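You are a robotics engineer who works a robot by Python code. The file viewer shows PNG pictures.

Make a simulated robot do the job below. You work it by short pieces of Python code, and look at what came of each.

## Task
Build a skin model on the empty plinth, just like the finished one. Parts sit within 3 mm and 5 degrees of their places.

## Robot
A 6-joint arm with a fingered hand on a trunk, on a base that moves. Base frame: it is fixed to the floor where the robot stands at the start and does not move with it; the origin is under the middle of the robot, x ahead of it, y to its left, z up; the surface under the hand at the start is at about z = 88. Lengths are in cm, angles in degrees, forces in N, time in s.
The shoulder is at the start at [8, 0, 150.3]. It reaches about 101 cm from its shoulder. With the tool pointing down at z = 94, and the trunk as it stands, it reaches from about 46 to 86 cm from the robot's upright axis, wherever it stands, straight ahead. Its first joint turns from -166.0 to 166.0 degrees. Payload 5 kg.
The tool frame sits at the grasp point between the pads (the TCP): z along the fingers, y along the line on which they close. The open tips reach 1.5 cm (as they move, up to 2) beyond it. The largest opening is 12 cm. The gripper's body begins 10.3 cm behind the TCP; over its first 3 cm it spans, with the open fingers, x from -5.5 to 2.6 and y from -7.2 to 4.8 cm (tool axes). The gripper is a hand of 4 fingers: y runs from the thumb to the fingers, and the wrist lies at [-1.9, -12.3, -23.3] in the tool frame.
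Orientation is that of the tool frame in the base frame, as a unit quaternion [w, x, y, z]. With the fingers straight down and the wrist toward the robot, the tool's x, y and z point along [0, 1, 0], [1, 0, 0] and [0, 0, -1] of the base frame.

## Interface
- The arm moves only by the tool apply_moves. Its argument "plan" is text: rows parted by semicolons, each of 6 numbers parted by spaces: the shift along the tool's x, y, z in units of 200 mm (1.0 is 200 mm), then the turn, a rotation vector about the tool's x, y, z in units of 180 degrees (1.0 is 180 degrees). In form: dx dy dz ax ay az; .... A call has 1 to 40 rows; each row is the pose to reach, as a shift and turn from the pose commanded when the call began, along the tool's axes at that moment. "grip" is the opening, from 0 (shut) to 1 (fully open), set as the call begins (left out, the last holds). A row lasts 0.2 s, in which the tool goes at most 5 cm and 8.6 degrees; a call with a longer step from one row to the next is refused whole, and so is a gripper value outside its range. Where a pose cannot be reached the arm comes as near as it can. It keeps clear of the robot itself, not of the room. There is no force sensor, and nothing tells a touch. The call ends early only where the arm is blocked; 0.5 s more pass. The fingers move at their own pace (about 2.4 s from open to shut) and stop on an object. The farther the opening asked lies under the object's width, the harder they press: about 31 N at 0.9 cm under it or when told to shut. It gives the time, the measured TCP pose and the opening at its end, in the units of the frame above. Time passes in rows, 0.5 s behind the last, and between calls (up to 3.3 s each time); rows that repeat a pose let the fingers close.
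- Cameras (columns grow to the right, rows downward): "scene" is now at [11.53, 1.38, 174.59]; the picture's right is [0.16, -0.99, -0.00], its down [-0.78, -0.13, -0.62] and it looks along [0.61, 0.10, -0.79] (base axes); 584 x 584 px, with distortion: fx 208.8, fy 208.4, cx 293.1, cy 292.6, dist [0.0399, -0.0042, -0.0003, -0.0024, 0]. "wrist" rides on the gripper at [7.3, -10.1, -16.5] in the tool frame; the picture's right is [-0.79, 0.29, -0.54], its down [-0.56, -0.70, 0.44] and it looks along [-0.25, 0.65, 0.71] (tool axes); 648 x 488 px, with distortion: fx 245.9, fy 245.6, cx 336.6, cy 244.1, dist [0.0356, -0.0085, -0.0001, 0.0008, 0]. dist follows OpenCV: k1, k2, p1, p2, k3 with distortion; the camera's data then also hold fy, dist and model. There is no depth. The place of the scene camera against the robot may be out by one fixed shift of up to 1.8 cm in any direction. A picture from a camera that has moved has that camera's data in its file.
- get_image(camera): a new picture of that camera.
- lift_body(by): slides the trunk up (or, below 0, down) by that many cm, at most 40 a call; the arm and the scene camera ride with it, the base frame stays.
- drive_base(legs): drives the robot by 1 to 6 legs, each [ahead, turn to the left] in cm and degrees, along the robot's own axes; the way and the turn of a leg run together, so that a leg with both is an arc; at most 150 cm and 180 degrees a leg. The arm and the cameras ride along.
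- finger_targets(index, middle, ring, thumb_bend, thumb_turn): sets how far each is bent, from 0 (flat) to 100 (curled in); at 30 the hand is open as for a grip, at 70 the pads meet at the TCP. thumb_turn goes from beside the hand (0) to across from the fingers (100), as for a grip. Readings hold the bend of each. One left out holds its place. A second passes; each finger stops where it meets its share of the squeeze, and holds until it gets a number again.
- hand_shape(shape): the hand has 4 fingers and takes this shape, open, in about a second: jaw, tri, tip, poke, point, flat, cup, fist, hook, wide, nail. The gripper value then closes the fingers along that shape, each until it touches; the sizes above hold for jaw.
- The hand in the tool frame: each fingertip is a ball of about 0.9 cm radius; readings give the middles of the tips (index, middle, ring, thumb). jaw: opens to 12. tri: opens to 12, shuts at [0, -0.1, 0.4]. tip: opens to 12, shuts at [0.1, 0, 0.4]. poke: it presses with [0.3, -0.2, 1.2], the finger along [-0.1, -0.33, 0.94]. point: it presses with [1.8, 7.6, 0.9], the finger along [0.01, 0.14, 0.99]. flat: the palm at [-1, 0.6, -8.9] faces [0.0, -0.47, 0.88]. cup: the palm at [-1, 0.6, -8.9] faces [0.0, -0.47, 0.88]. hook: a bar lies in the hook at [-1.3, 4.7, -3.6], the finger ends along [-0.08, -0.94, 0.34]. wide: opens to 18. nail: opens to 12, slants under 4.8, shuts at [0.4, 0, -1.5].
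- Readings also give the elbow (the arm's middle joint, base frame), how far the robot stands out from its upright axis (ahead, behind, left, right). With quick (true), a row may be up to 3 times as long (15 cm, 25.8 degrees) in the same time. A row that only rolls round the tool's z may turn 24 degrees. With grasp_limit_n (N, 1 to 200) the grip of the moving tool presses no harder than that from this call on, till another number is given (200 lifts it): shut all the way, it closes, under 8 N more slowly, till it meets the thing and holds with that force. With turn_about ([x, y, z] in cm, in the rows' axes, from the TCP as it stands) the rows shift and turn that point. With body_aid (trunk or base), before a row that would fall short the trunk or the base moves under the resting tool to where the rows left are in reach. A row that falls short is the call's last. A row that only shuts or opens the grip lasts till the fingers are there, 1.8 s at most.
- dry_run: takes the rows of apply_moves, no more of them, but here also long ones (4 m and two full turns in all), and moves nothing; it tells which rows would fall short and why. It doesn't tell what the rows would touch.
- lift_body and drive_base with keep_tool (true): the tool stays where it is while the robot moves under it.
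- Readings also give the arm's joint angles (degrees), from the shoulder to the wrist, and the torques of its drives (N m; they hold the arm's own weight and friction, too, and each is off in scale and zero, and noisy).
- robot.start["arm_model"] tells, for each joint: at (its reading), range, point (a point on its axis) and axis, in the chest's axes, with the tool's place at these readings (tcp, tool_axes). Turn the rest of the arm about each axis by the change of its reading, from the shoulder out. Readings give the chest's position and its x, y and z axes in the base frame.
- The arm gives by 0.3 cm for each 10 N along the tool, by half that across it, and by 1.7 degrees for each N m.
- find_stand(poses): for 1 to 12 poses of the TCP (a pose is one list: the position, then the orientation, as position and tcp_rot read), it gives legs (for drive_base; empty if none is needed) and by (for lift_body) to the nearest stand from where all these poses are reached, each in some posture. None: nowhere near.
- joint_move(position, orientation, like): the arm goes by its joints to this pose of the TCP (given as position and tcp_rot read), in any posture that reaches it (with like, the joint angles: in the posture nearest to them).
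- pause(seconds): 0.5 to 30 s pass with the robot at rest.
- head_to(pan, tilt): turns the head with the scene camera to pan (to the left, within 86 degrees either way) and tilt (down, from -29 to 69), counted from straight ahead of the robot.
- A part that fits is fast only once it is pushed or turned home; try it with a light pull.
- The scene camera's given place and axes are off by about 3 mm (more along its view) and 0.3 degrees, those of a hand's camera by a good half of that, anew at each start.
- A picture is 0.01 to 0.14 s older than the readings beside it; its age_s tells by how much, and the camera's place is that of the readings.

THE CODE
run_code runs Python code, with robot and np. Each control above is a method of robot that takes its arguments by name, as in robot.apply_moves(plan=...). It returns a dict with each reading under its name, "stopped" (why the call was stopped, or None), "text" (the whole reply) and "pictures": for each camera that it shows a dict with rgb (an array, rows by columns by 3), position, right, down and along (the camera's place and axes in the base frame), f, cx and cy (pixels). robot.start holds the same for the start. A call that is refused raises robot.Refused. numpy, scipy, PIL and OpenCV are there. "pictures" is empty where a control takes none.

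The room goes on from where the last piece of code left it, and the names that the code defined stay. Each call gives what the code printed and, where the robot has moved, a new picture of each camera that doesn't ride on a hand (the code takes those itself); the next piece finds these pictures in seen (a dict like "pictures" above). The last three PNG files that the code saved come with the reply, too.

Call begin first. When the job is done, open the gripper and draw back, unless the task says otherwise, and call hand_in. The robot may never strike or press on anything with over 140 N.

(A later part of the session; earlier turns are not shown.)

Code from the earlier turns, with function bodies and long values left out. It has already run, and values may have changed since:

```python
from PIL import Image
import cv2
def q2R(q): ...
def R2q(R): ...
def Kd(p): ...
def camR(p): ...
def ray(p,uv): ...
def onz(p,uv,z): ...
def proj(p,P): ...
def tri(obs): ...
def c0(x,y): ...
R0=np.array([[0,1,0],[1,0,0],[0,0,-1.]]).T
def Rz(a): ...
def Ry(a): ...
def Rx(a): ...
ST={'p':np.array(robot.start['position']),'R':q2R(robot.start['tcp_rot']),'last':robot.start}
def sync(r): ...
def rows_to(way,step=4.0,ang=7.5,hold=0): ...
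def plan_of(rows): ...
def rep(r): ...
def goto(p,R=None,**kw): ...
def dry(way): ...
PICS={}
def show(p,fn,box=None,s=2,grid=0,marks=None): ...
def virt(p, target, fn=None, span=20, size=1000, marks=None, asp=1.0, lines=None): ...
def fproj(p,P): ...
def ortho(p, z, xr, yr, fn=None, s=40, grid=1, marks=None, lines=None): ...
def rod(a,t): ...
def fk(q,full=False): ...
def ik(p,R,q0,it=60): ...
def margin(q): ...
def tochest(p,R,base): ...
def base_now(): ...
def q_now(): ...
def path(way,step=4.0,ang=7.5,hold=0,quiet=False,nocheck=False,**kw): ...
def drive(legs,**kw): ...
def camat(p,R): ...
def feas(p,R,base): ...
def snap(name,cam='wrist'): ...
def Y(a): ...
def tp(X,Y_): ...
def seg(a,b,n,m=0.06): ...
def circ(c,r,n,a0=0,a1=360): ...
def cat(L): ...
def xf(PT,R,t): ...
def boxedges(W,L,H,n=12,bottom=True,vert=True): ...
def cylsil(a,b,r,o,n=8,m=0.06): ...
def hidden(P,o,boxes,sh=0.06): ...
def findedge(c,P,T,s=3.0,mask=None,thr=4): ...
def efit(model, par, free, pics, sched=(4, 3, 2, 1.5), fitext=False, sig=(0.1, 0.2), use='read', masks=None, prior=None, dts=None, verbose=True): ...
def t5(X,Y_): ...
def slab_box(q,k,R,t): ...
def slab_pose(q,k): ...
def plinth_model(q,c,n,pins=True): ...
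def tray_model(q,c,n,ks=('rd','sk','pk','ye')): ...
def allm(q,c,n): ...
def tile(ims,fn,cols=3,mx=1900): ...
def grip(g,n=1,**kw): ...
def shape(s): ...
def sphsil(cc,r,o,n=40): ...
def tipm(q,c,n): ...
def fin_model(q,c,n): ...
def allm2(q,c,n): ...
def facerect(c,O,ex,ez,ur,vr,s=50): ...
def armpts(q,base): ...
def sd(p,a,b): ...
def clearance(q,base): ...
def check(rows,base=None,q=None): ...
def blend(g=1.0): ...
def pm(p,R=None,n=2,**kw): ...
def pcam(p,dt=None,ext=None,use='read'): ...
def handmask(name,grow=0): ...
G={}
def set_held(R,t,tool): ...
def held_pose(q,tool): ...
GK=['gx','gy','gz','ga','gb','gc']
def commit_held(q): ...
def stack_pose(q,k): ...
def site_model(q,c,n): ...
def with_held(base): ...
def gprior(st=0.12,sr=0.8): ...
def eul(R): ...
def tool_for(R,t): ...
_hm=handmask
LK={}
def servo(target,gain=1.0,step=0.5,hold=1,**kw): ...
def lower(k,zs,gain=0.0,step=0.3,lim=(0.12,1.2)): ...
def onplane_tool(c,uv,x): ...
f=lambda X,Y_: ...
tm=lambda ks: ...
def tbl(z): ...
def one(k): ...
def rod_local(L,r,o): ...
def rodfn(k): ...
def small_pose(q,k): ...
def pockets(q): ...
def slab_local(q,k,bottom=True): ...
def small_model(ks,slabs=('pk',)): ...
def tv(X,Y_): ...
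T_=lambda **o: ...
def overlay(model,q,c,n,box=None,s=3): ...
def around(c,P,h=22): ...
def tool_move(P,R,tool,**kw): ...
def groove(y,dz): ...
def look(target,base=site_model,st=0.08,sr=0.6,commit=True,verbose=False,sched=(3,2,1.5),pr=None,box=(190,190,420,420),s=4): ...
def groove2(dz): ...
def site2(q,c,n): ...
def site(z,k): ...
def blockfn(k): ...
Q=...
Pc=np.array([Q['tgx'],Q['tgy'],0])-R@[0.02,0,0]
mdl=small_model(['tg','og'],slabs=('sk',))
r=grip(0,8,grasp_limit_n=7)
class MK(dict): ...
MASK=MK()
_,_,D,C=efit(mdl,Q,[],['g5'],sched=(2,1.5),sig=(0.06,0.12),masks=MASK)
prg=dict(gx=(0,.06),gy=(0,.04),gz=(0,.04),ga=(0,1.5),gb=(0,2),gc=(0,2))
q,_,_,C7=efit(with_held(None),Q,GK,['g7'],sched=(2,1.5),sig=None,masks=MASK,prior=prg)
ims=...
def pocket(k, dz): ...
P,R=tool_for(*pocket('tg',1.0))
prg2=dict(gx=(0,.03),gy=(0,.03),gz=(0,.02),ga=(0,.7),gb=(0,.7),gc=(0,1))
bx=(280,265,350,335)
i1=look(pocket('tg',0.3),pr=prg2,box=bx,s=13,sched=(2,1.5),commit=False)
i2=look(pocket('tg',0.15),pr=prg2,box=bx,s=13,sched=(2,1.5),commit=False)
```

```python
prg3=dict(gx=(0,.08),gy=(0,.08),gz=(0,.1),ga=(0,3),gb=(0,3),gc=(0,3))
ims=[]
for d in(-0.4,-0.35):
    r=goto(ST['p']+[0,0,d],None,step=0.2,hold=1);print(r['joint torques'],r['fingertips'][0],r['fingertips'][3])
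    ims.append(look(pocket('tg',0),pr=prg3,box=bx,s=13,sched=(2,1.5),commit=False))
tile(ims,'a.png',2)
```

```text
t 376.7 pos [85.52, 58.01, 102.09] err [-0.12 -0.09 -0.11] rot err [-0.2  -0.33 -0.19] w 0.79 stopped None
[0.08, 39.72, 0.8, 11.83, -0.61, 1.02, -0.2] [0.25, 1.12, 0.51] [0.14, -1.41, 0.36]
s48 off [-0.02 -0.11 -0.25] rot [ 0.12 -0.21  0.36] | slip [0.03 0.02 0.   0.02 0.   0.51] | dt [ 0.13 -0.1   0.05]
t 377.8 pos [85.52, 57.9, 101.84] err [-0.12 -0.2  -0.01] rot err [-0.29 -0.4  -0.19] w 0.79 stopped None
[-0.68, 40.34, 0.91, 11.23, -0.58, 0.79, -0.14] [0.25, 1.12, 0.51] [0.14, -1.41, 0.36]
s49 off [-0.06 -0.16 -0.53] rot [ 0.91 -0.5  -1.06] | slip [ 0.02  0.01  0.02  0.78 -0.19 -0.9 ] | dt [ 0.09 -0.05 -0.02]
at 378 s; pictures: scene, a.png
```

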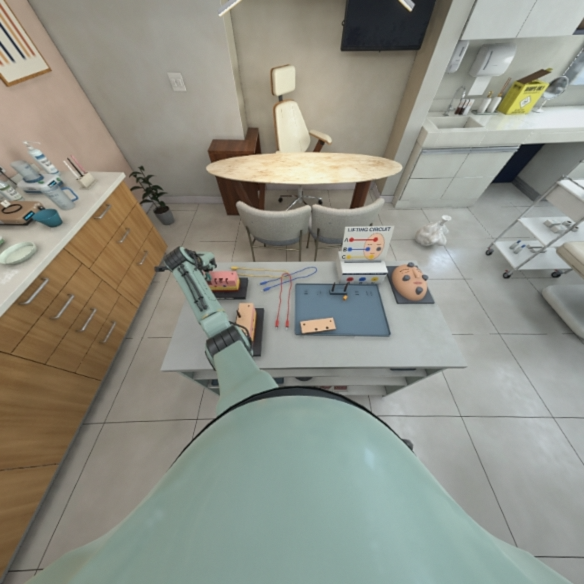

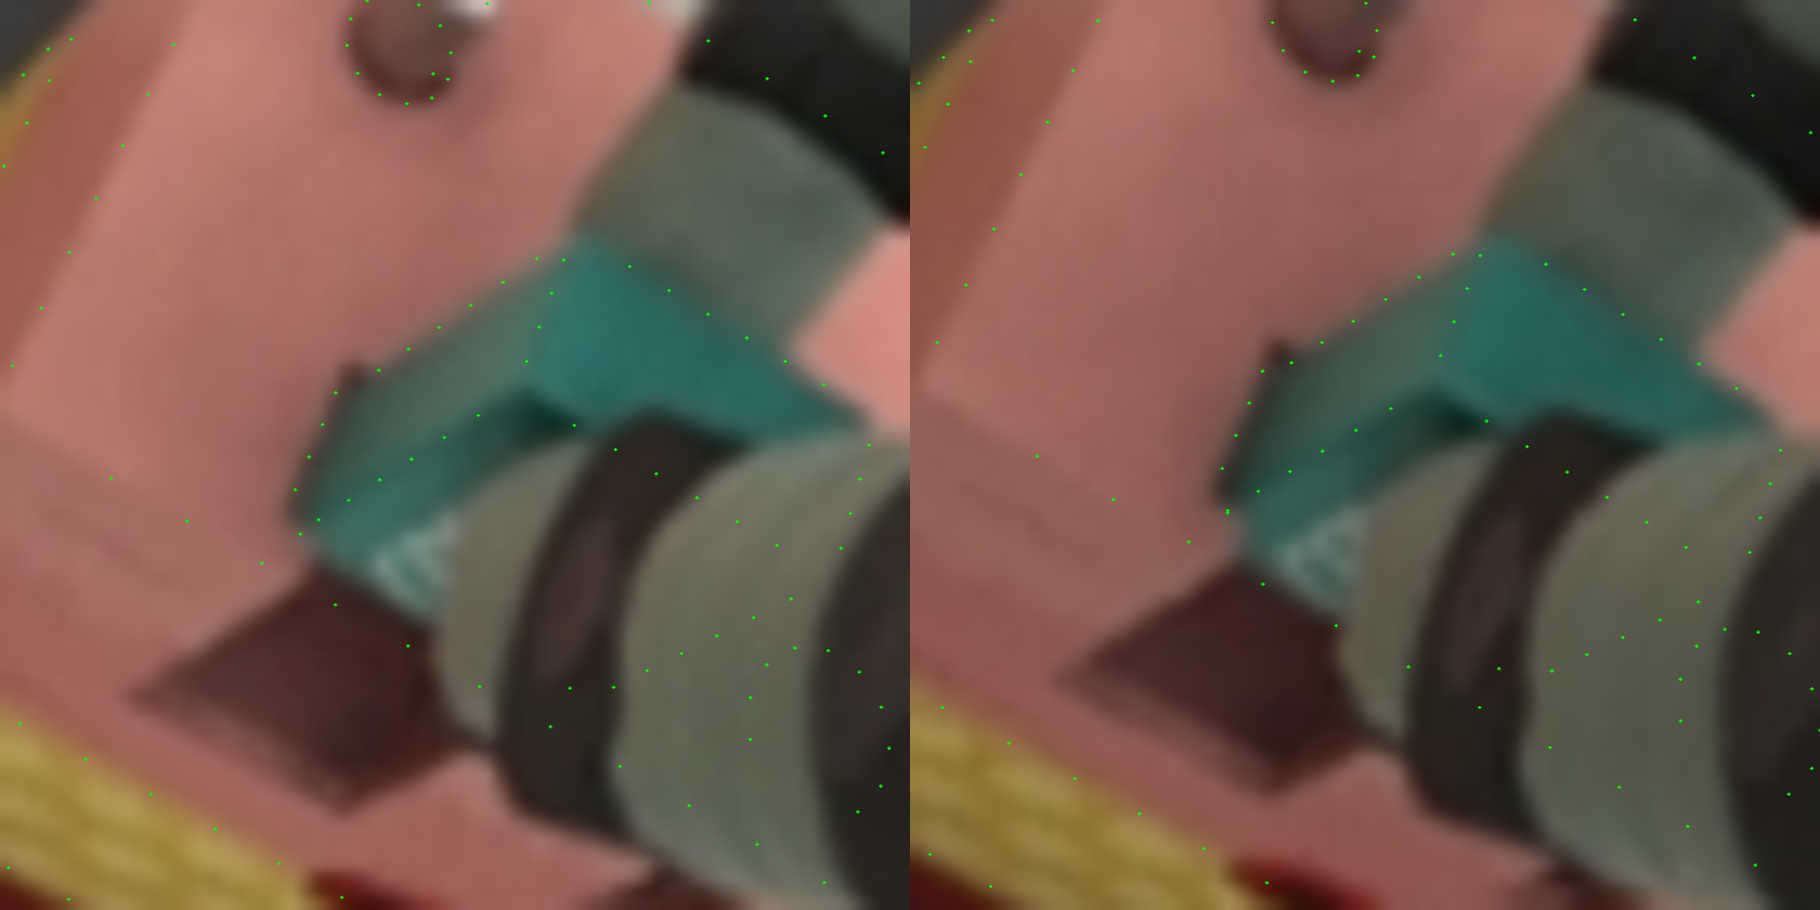

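```python
ims=[]
r=goto(ST['p']+[0.04,0.1,-0.45],None,step=0.2,hold=1);print(r['joint torques'])
look(pocket('tg',-1.0),pr=prg3,box=bx,s=9,sched=(2,1.5),commit=False)
r=goto(ST['p']+[0,0,-0.45],None,step=0.2,hold=1);print(r['joint torques'])
ims.append(look(pocket('tg',-1.45),pr=prg3,box=bx,s=9,sched=(2,1.5),commit=False))
dz=LK['obj'][1][2]-pocket('tg',0)[1][2];print(dz)
if dz<-1.1:
    r=grip(2.4/12,4);ims.append(show(snap('g8'),None,bx,9))
    goto(ST['p']+[0,0,5],None,step=1);blend();goto([82,52,105],Y(-4));ims.append(show(snap('g9'),None,around(pcam(PICS['g9']),pocket('tg',-3)[1],35),9))
tile(ims,'a.png',3)
```

```text
t 378.9 pos [85.63, 57.96, 101.43] err [-0.05 -0.24  0.03] rot err [-0.2  -0.33 -0.19] w 0.79 stopped None
[-0.8, 39.08, 0.44, 11.56, -0.56, 1.1, -0.16]
s50 off [-0.01 -0.01 -0.01] rot [-0.66 -0.54  0.14] | slip [ 0.01  0.02  0.01 -0.79 -0.3   0.28] | dt [ 0.06  0.01 -0.04]
t 379.8 pos [85.58, 57.99, 100.89] err [-0.1  -0.21 -0.06] rot err [-0.2  -0.33 -0.19] w 0.79 stopped None
[-0.5, 40.0, 0.55, 12.56, -0.6, 0.97, -0.14]
s51 off [ 0.02 -0.    0.05] rot [ 0.24 -1.    0.13] | slip [ 0.02  0.01  0.    0.1  -0.79  0.29] | dt [ 0.12 -0.01  0.06]
-1.3963233313052683
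t 383.2 pos [85.62, 58.04, 106.03] err [-0.06 -0.16  0.08] rot err [-0.2  -0.33 -0.19] w 2.59 stopped None
t 384.1 pos [82.05, 52.11, 105.04] err [0.05 0.11 0.04] rot err [ 0.15 -0.33  0.11] w 2.59 stopped None
at 384 s; pictures: scene, a.png
```

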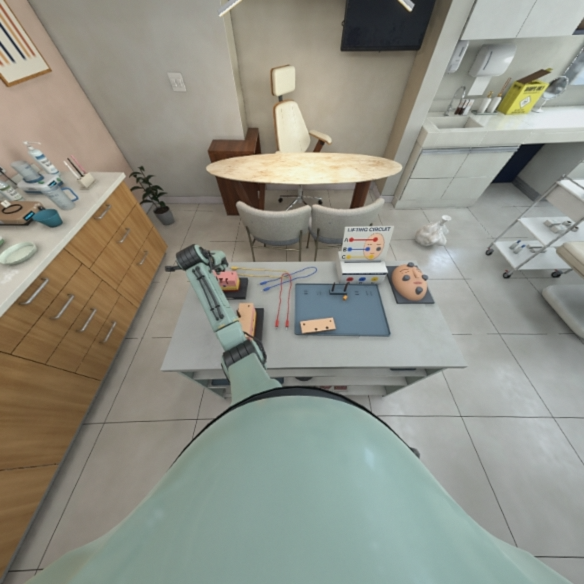

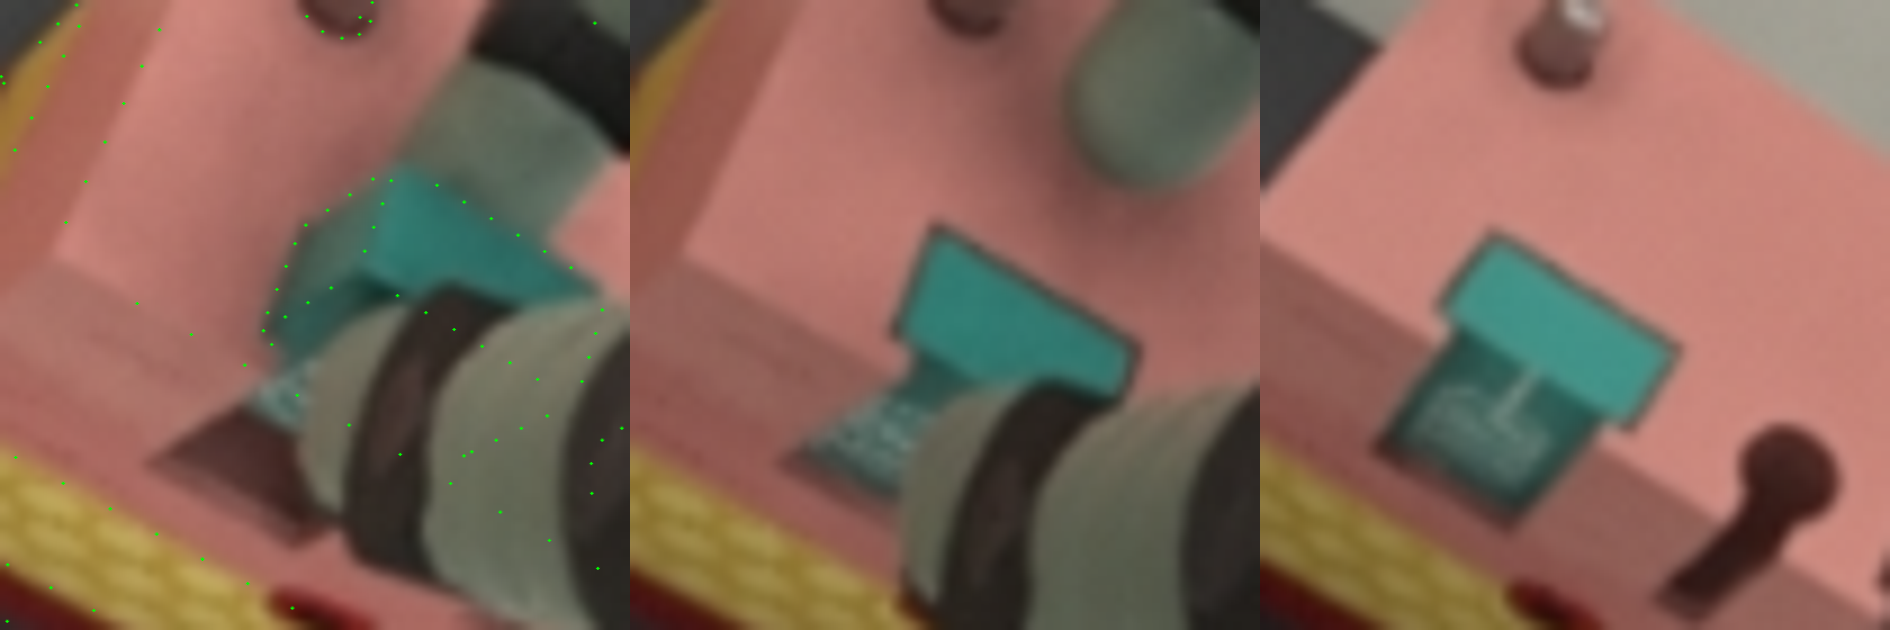

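```python
c=pcam(PICS['rv1'])
print('middle PIP',onplane_tool(c,[(378,250)],-1.15),'DIP',onplane_tool(c,[(371,282)],-1.15))
def hand_caps(w):
    h=w/2+0.9;cp=[]
    cp+=[((0.05,h,.5),(0.25,h+1.0,-1.2),.9),((0.25,h+1.0,-1.2),(0.55,h*.75+2.8,-3.7),1.1),((0.55,h*.75+2.8,-3.7),(1.2,3.3,-8.5),1.25)]
    cp+=[((0,-h,.4),(0,-h-.8,-2.2),1.15),((0,-h-.8,-2.2),(0.2,-h*.7-1.2,-5.2),1.35),((0.2,-h*.7-1.2,-5.2),(0.3,-3.2,-9),2.0)]
    for x,dz in((-1.15,0),(-3.35,-0.8)):
        cp+=[((x,3.3,-8.5+dz/2),(x,2.1,-3.6+dz),1.2),((x,2.1,-3.6+dz),(x,-0.8,-3.8+dz),1.1),((x,-0.8,-3.8+dz),(x,-.5,-5.6+dz),1.0)]
    for x in(-4,-1.5,1): cp.append(((x,2.8,-9.3),(x,-5,-14),2.0))
    cp.append(((7.3,-10.1,-16.5),(0,-9,-19),2.5))
    return [(np.array(a,float),np.array(b,float),r) for a,b,r in cp]
HAIR=[np.array([80.76,0.69]),np.array([80.31,-5.3])]
obst=np.array([[*h,z] for h in HAIR for z in np.arange(90,97.6,0.5)])
def hand_clear(P,R,w):
    return min(min(sd(o,P+R@a,P+R@b)-r-0.5 for o in obst) for a,b,r in hand_caps(w))
b=base_now()
for yw in(47.5,-132.5):
    for ln in(-35,-30,-25,-20,0,15,20,25):
        R=Y(yw)@Ry(ln);P=np.array([76.43,-4.96,90.1])-R@[0,0,.45]
        print(yw,ln,round(hand_clear(P,R,2.2),2),feas(P,R,b)[0],feas([85.3,52.7,100.8],Y(-4)@Ry(ln),b)[0])
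```

```text
middle PIP [[-1.15  4.4  -3.02]] DIP [[-1.15  0.93 -3.18]]
47.5 -35 1.44 54 18
47.5 -30 0.93 50 34
47.5 -25 0.42 47 39
47.5 -20 -0.06 44 40
47.5 0 -1.44 18 43
47.5 15 -1.26 None 49
47.5 20 -1.56 None 51
47.5 25 -1.63 None 54
-132.5 -35 -2.09 None 18
-132.5 -30 -2.25 None 34
-132.5 -25 -2.11 None 39
-132.5 -20 -1.9 None 40
-132.5 0 0.39 None 43
-132.5 15 1.48 27 49
-132.5 20 1.48 28 51
-132.5 25 1.49 30 54
at 384 s; pictures: none, as the robot has not moved
```

```python
path([([84,46,112],Y(-4)),([80,25,111],None),([72,-4,104],None)]);blend()
r=grip(2.2/12,4,grasp_limit_n=15);ft=np.array(r['fingertips']);mid=(ft[0]+ft[3])/2;print(ft,r['width'])
R=Y(Q['oga'])@Ry(-33);Pg=np.array([Q['ogx'],Q['ogy'],90.58-0.5])-R@mid
goto(Pg+[-4,0,10],R);blend();goto(Pg+[0,0,9],R);pm(Pg+[0,0,3],R,step=1.2);snap('o1')
mdl=small_model(['og'],slabs=('sk',))
q,_,D,C=efit(mdl,Q,[],['o1'],sched=(3,2,1.5),sig=(0.06,0.12),masks=MASK);print(C['o1']['tool'][0],Pg)
Image.fromarray(overlay(mdl,Q,C['o1'],'o1',(200,150,480,400),4.5)).save('a.png')
```

```text
t 388.1 pos [72.15, -3.91, 104.04] err [0.15 0.09 0.04] rot err [0.25 0.23 0.11] w 2.59 stopped None
[[ 0.25  1.97  0.52]
 [-1.11 -0.42 -5.58]
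 [-3.25 -0.79 -6.52]
 [-0.02 -2.1   0.28]] 2.2
t 391.6 pos [72.21, -4.81, 100.47] err [-0.17  0.02 -0.01] rot err [-0.1  -0.1   0.18] w 2.27 stopped None
t 392.5 pos [76.67, -4.81, 99.4] err [ 0.29  0.02 -0.08] rot err [0.02 0.21 0.15] w 2.27 stopped None
t 394.8 pos [76.34, -4.95, 93.4] err [-0.04 -0.12 -0.08] rot err [-0.13  0.03  0.04] w 2.27 stopped None

o1 101 mad 0.14 [ 0.08 -0.07  0.07  0.01 -0.01  0.13]
[76.41 -4.97 93.52] [76.38 -4.83 90.48]
at 395 s; pictures: scene, a.png
```

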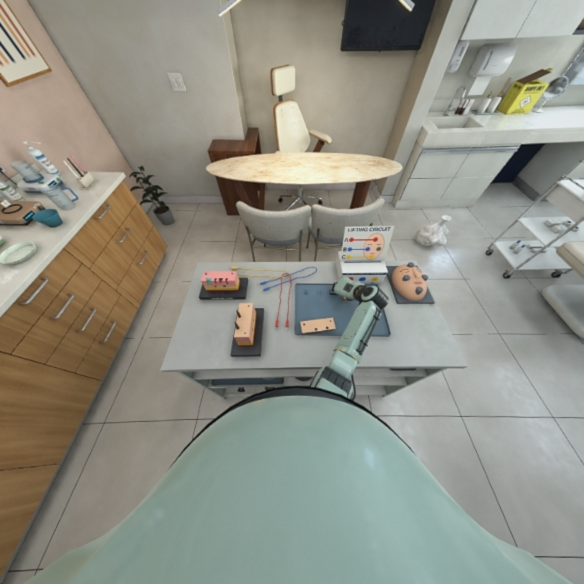

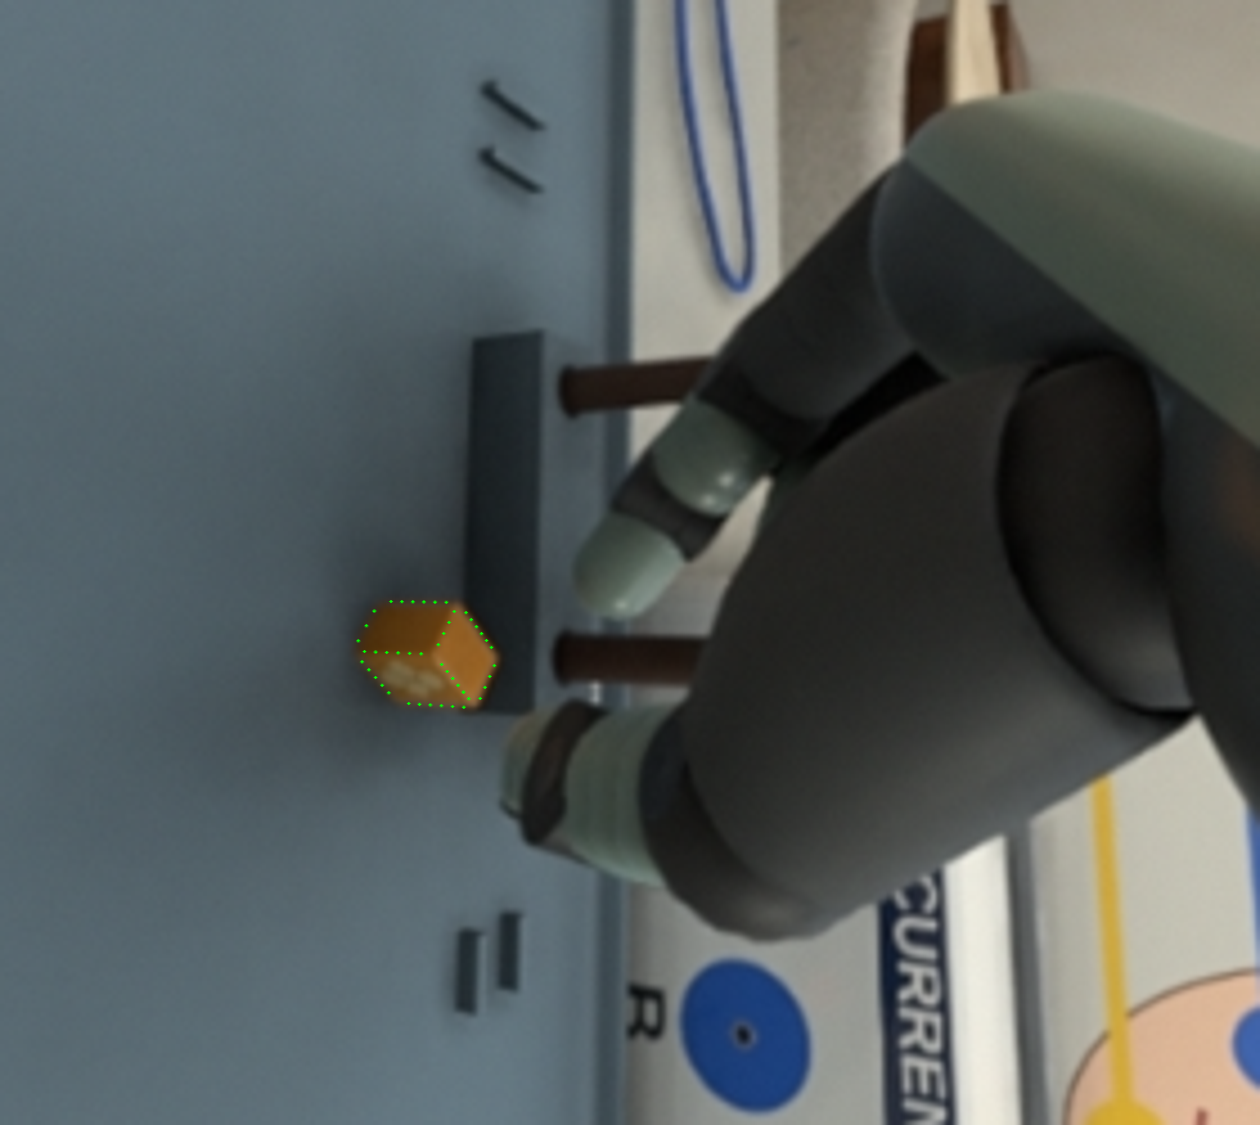

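```python
tool_move(Pg+[0,0,-0.1],R,C['o1']['tool'],step=0.6,hold=1);snap('o2')
r=grip(0,8,grasp_limit_n=6);rep(r);print(r['fingertips']);snap('o3')
goto(ST['p']+[-0.3,0,1.0],None,step=0.5);snap('o4')
tile([show(n,None,(280,240,380,340),6) for n in('o2','o3','o4')],'a.png',3)
```

```text
t 396.6 pos [76.32, -4.6, 90.28] err [-0.04  0.08 -0.06] rot err [-0.08  0.27  0.3 ] w 2.27 stopped None
t 399.1 pos [76.32, -4.62, 90.28] err [-0.04  0.06 -0.06] rot err [-0.08  0.27  0.3 ] w 0.9 stopped None
[[0.2, 1.41, 0.55], [-1.14, -0.25, -6.92], [-3.34, -0.5, -7.73], [0.06, -1.28, 0.28]]
t 400.1 pos [75.97, -4.73, 91.2] err [-0.09 -0.05 -0.14] rot err [-0.13  0.26  0.02] w 0.89 stopped None
at 400 s; pictures: scene, a.png
```

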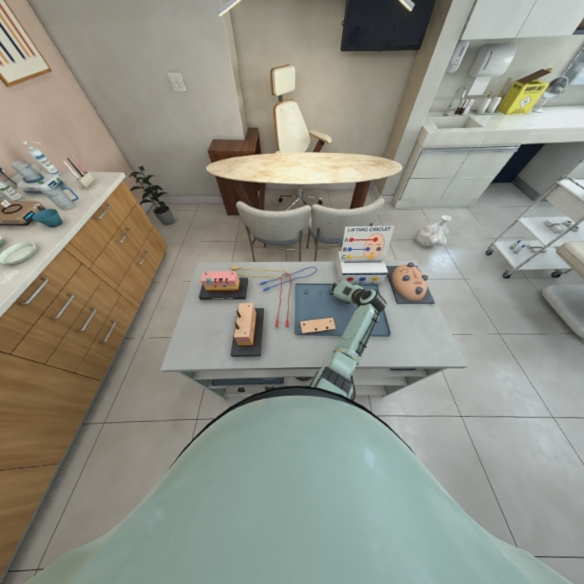

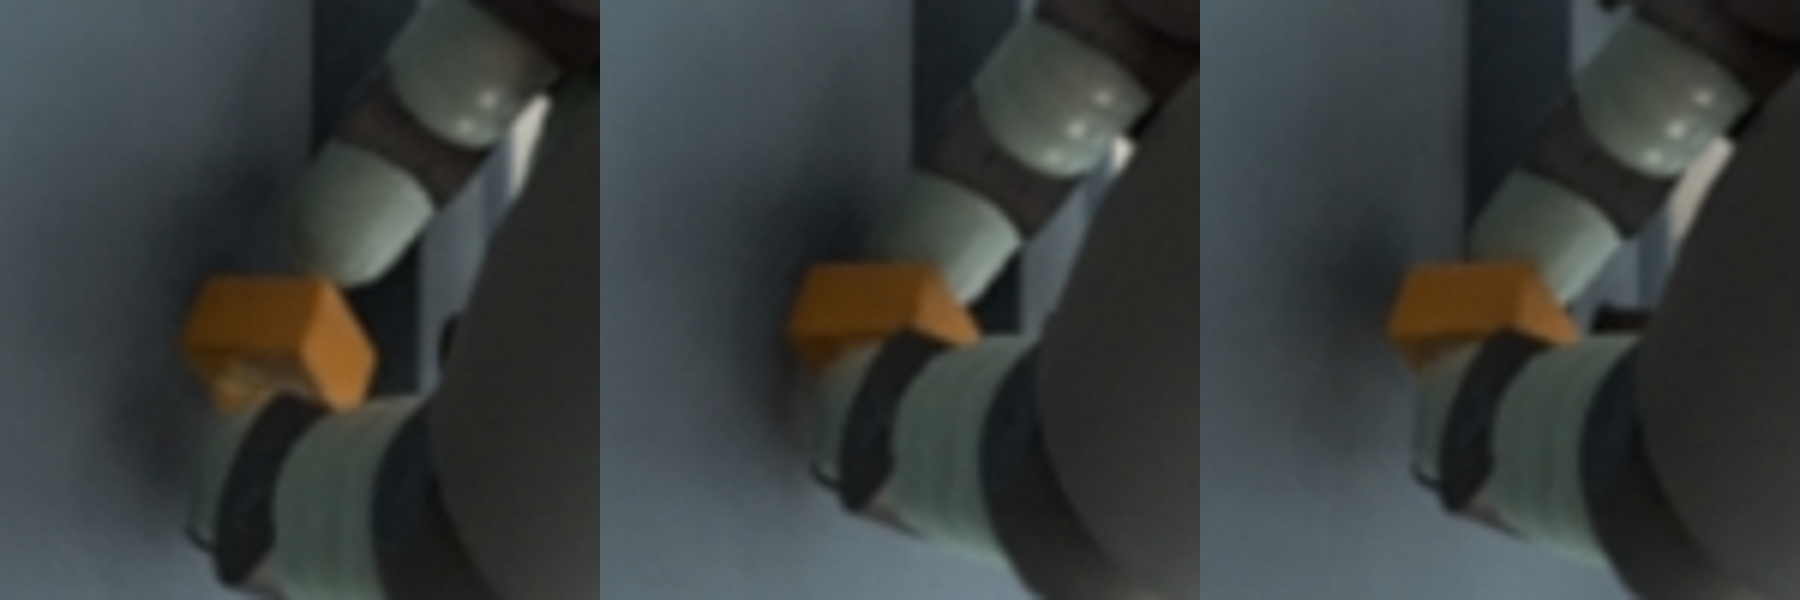

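```python
z0=ST['p'][2]-1.0
path([(ST['p']+[-6.5,0,0],None,1.5),(ST['p']+[-7,-1,0],Rz(-45)@ST['R'])]);rep(ST['last'])
goto([ST['p'][0],ST['p'][1],z0-0.02],None,step=0.25,hold=1);snap('o5')
r=grip(2.4/12,4);snap('o6')
goto(ST['p']+[0,0,4],None,step=1);blend()
goto([69,-6.5,95],Y(0));snap('o7')
goto([68,-4,95],Y(-45));snap('o8')
goto([68,-8,95],Y(35));snap('o9')
o=onz(pcam(PICS['o6']),(326.5,294),89.7);print(o)
tile([show(n,None,(260,240,380,360),5) for n in('o5','o6','o7','o8','o9')],'a.png',3)
```

```text
t 402.8 pos [69.04, -5.9, 91.25] err [-0.02 -0.22 -0.09] rot err [-0.22  0.26  0.1 ] w 0.89 stopped None
t 402.8 pos [69.04, -5.9, 91.25] err [-0.02 -0.22 -0.09] rot err [-0.22  0.26  0.1 ] w 0.89 stopped None
t 404.0 pos [68.83, -5.91, 90.34] err [-0.23 -0.23  0.02] rot err [-0.31  0.    0.09] w 0.89 stopped None
t 407.2 pos [68.84, -5.74, 94.23] err [-0.22 -0.06 -0.09] rot err [-0.13 -0.13  0.21] w 2.4 stopped None
t 408.6 pos [69.21, -6.65, 95.04] err [ 0.21 -0.15  0.04] rot err [ 0.16  0.49 -0.32] w 2.4 stopped None
t 410.4 pos [68.2, -4.12, 95.07] err [ 0.2  -0.12  0.07] rot err [ 0.27  0.24 -0.33] w 2.4 stopped None
t 413.0 pos [68.13, -8.06, 95.04] err [ 0.13 -0.06  0.04] rot err [-0.15  0.21 -0.28] w 2.4 stopped None
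[[69.09 -5.82 89.7 ]]
at 413 s; pictures: scene, a.png
```

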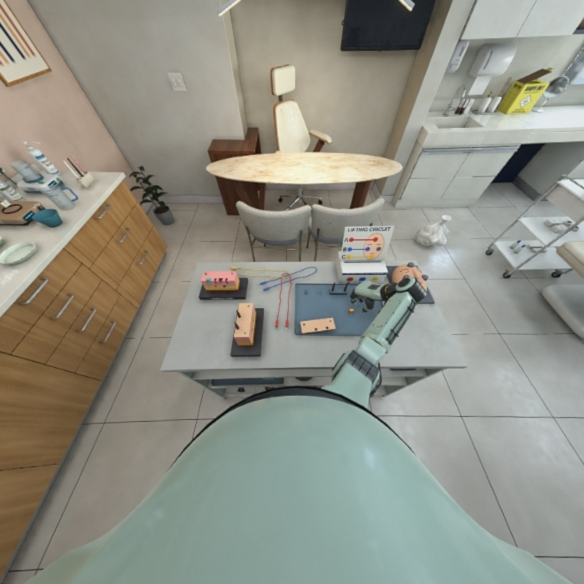

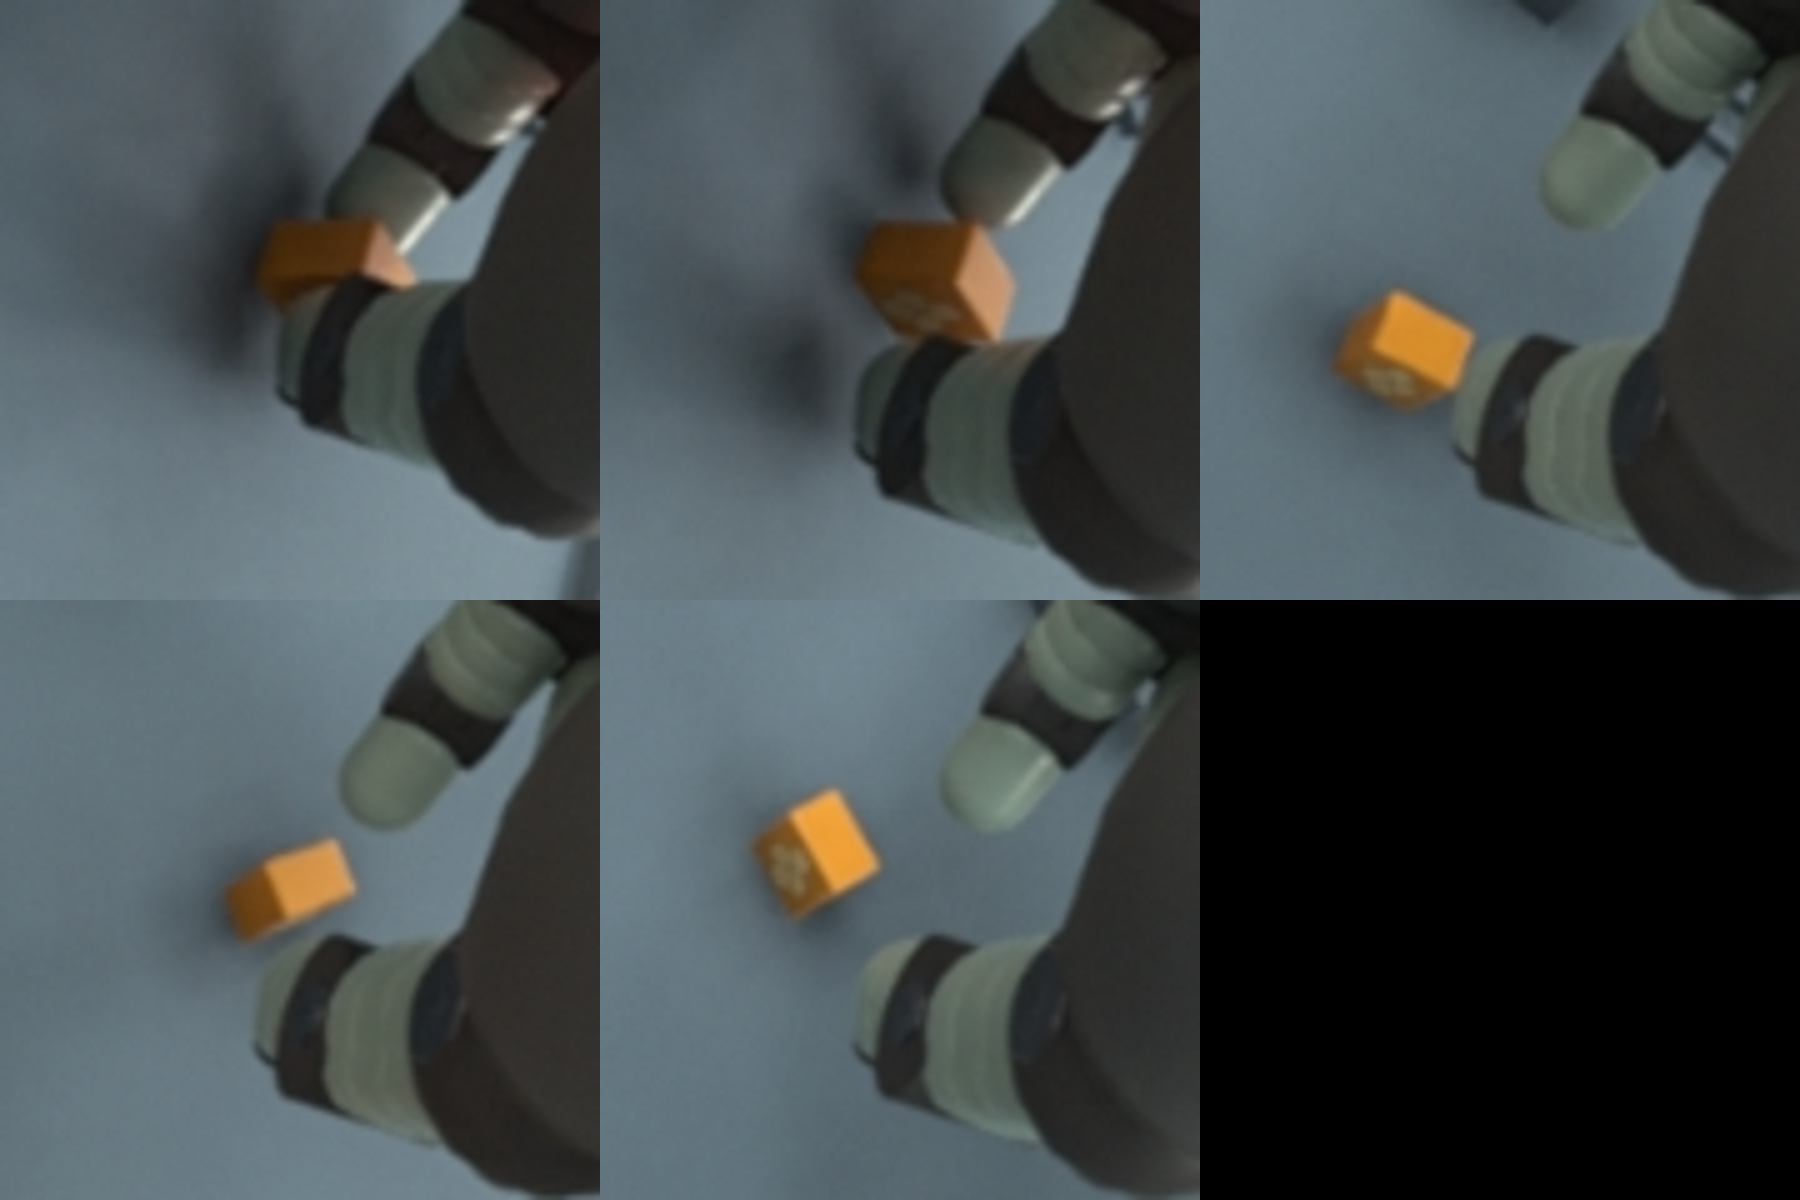

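```python
Q.update(ogx=69.05,ogy=-5.8,oga=2.5)
Q,_,D,C=efit(mdl,Q,['ogx','ogy','oga','ogH','ogW','ogL'],['o6','o7','o8','o9'],sched=(3,2,1.5,1.2),sig=(0.06,0.12),masks=MASK)
ims=[overlay(mdl,Q,C[n],n,around(C[n],[Q['ogx'],Q['ogy'],89.7],22),10) for n in('o6','o7','o8','o9')]
ft=np.array(ST['last']['fingertips']);print(ft[0],ft[3])
R=Y(Q['oga']);Pc=np.array([Q['ogx'],Q['ogy'],0])-R@[0.08,0,0]
blend();goto(Pc+[0,0,95],R);pm(Pc+[0,0,92.6],R,step=1);snap('o10')
_,_,D,C=efit(mdl,Q,[],['o10'],sched=(2,1.5),sig=(0.06,0.12),masks=MASK)
top=Q['tz']+Q['ogH']
tool_move(Pc+[0,0,top-0.48+0.42],R,C['o10']['tool'],step=0.5,hold=1);snap('o11')
_,_,D,C=efit(mdl,Q,[],['o11'],sched=(2,1.5),sig=(0.06,0.12),masks=MASK);print(C['o11']['tool'][0],Pc,top)
ims.append(overlay(mdl,Q,C['o11'],'o11',(305,275,349,319),10))
tile(ims,'a.png',3)
```

```text
ogx=69.12(0.02) ogy=-6.20(0.02) oga=3.56(0.82) ogH=1.95(0.02) ogW=1.17(0.02) ogL=1.79(0.02)
o6 106 mad 0.19 [ 0.01 -0.14  0.04  0.1   0.06  0.1 ]
o7 115 mad 0.16 [-0.09  0.03  0.   -0.    0.02  0.04]
o8 110 mad 0.17 [-0.03 -0.01  0.04 -0.02 -0.01 -0.04]
o9 187 mad 0.09 [-0.06 -0.03  0.03  0.12  0.01  0.08]
[0.12 2.12 0.5 ] [ 0.04 -2.18  0.31]
t 414.5 pos [69.0, -6.42, 95.01] err [-0.12 -0.14  0.01] rot err [0.16 0.17 0.09] w 2.4 stopped None
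t 416.6 pos [69.23, -6.21, 92.58] err [ 0.11  0.07 -0.02] rot err [-0.08  0.08 -0.31] w 2.4 stopped None

o10 116 mad 0.17 [-0.08 -0.03  0.    0.04  0.   -0.03]
t 417.9 pos [69.26, -6.27, 90.57] err [ 0.13  0.05 -0.  ] rot err [-0.3   0.24 -0.3 ] w 2.4 stopped None

o11 122 mad 0.16 [-0.11 -0.04 -0.02  0.07 -0.01 -0.02]
[69.14 -6.34 90.52] [69.12 -6.28  0.  ] 90.61313658323654
at 418 s; pictures: scene, a.png
```

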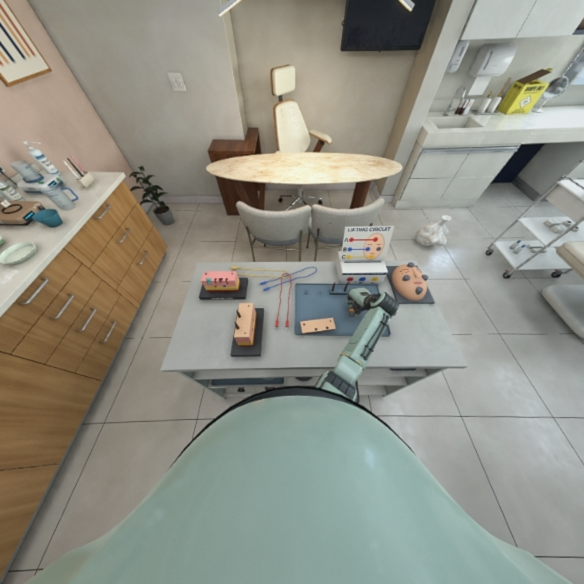

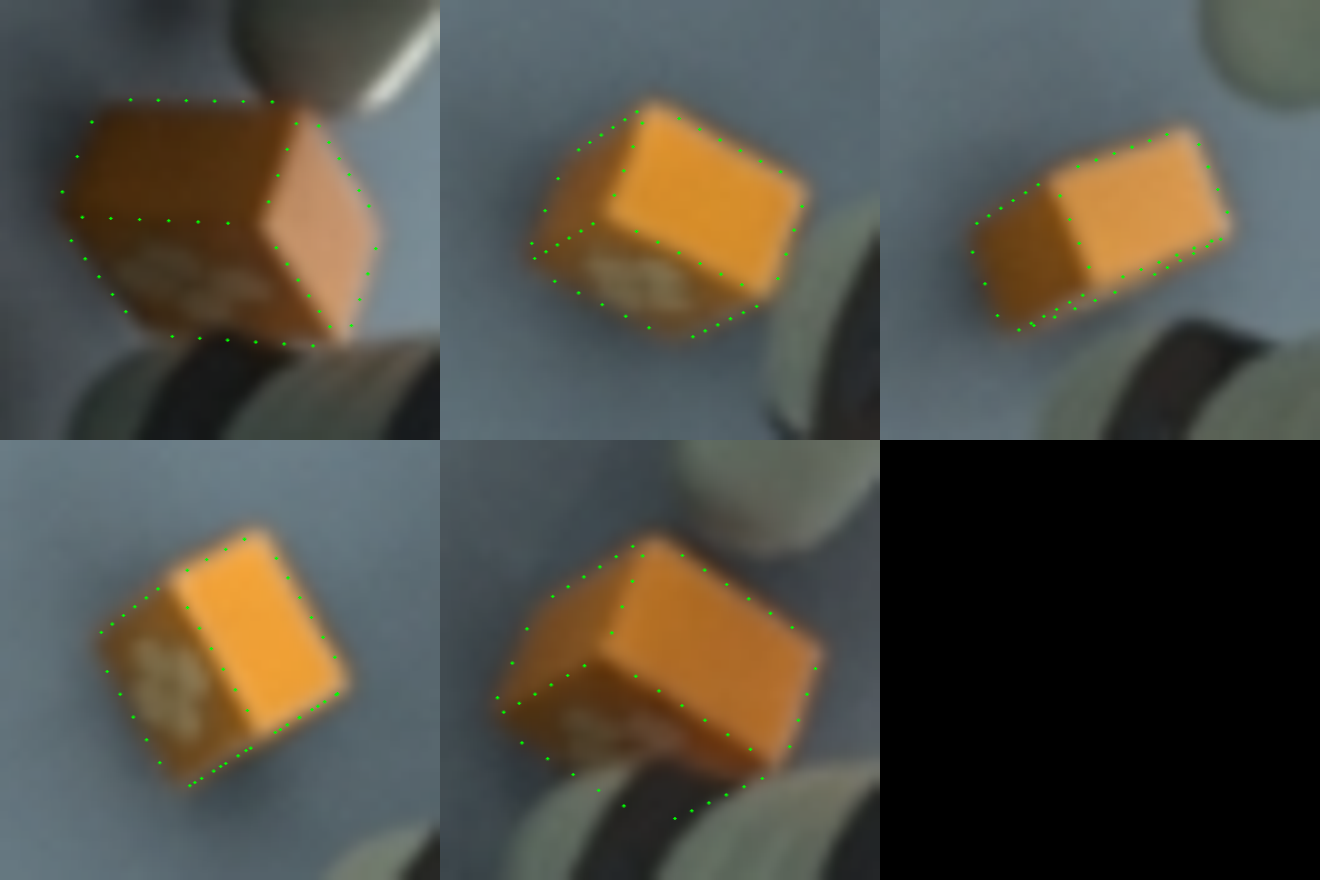

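```python
G['k']='og';G['fn']=blockfn('og');set_held(*small_pose(Q,'og'),C['o11']['tool']);print(G['t'],eul(R0@G['R']))
r=grip(0,8,grasp_limit_n=6);rep(r);print(r['fingertips']);snap('o12')
goto(ST['p']+[0,0,2.5],None,step=0.6);snap('o13')
prg=dict(gx=(0,.1),gy=(0,.04),gz=(0,.04),ga=(0,1.5),gb=(0,2),gc=(0,2))
q,_,_,C7=efit(with_held(None),Q,GK,['o13'],sched=(2.5,2,1.5),sig=None,masks=MASK,prior=prg)
ims=[show('o12',None,(300,270,360,330),10),overlay(with_held(None),q,C7['o13'],'o13',(300,270,360,330),10)]
commit_held(q);print(G['t'],eul(R0@G['R']))
P,R=tool_for(*pocket('og',1.0))
path([(ST['p']+[0,0,6],None,2),([72,-5,107],None),([85,30,109],R),(P+[0,0,5],R)],step=3.5);blend();pm(P,R,step=1.5)
ims.append(look(pocket('og',1.0),pr=prg2,box=(280,260,360,340),s=7.5,sched=(2,1.5),verbose=True,commit=False))
tile(ims,'a.png',3)
```

```text
[ 0.14 -0.02 -0.09] [ 0.15 -0.1  -0.1 ]
t 420.5 pos [69.26, -6.27, 90.6] err [0.13 0.05 0.03] rot err [-0.3   0.24 -0.3 ] w 0.85 stopped None
[[0.16, 1.16, 0.53], [-1.11, -0.28, -6.9], [-3.27, -0.63, -7.89], [0.02, -1.46, 0.31]]
t 421.9 pos [69.2, -6.25, 92.98] err [ 0.07  0.07 -0.09] rot err [-0.3   0.24 -0.3 ] w 0.85 stopped None
gx=-0.03(0.03) gy=0.00(0.03) gz=-0.00(0.04) ga=-0.37(1.04) gb=0.19(1.46) gc=1.93(1.19)
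o13 36 mad 0.23 None
[ 0.14 -0.05 -0.09] [-0.22  0.08  1.82]
t 427.2 pos [85.86, 52.4, 107.08] err [ 0.53 -0.12 -0.25] rot err [-0.3  -0.14 -0.31] w 0.86 stopped None
t 429.7 pos [85.3, 52.36, 102.31] err [-0.03 -0.16 -0.02] rot err [-0.23 -0.22 -0.31] w 0.86 stopped None
gx=0.00(0.02) gy=0.02(0.02) gz=-0.00(0.02) ga=0.09(0.61) gb=0.07(0.64) gc=-0.32(0.84)
s52 241 mad 0.19 [ 0.09 -0.03  0.09  0.1  -0.12 -0.01]
s52 off [ 0.1  -0.15  0.1 ] rot [ 0.03 -0.29 -0.67] | slip [ 0.    0.02 -0.    0.09  0.07 -0.32] | dt [ 0.09 -0.03  0.09]
at 430 s; pictures: scene, a.png
```

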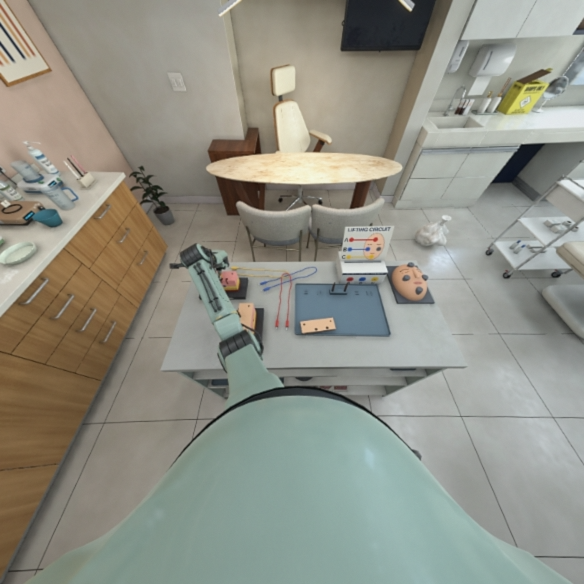

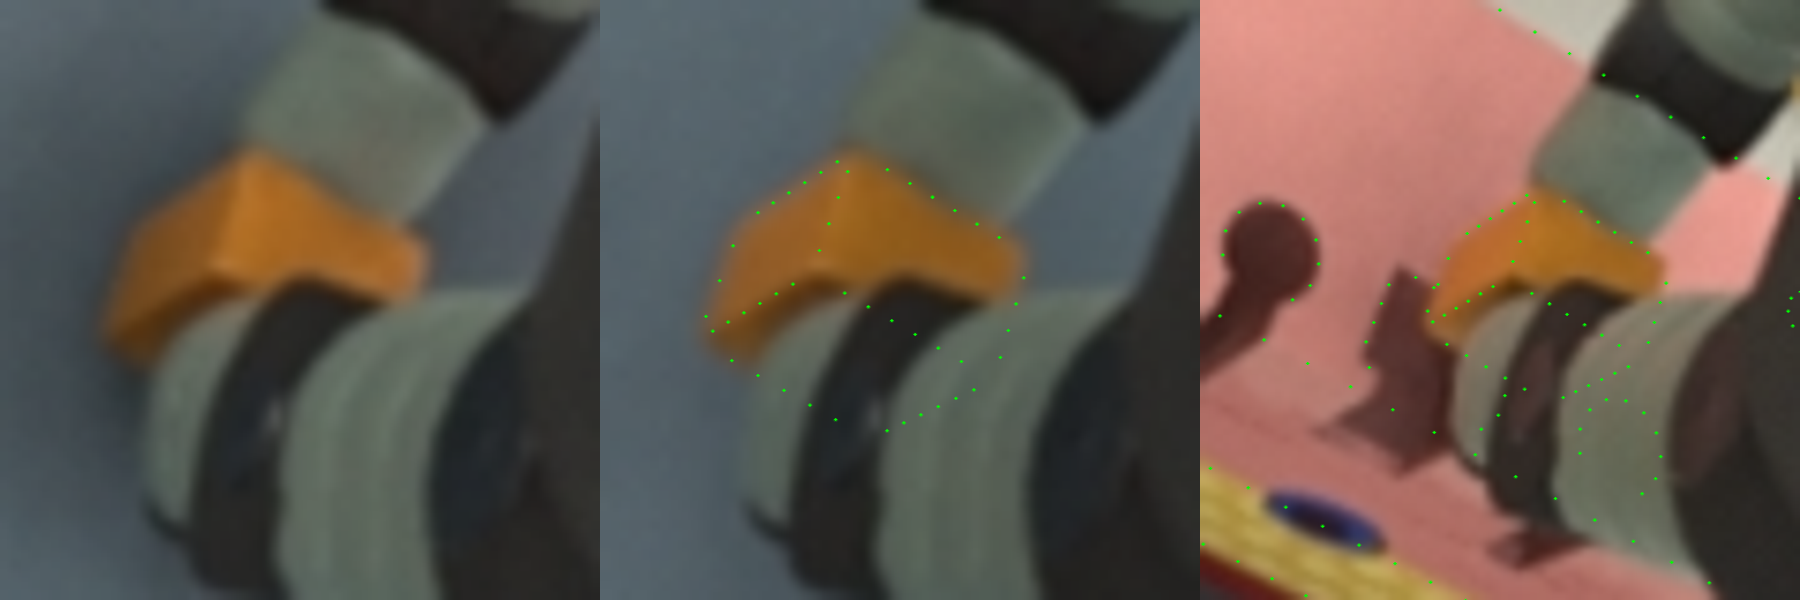

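```python
bx=(290,268,350,328)
servo(pocket('og',0.45),step=0.3);i1=look(pocket('og',0.45),pr=prg2,box=bx,s=15,sched=(2,1.5),commit=False)
servo(pocket('og',0.15),0.8,step=0.3);i2=look(pocket('og',0.15),pr=prg2,box=bx,s=15,sched=(2,1.5),commit=False)
tile([i1,i2],'a.png',2)
```

```text
t 430.8 pos [85.33, 52.64, 101.54] err [ 0.09 -0.06 -0.14] rot err [ 0.2  -0.12 -0.01] w 0.86 stopped None
s53 off [ 0.09  0.08 -0.12] rot [ 0.45  0.25 -0.07] | slip [ 0.    0.02 -0.    0.14  0.11 -0.28] | dt [ 0.1  -0.03  0.07]
t 431.4 pos [85.37, 52.65, 101.38] err [ 0.21 -0.01 -0.12] rot err [ 0.29 -0.18  0.16] w 0.86 stopped None
s54 off [ 0.05  0.1  -0.  ] rot [ 0.35  0.1  -0.05] | slip [ 0.01  0.02 -0.    0.08  0.01 -0.28] | dt [ 0.02 -0.02  0.06]
at 431 s; pictures: scene, a.png
```

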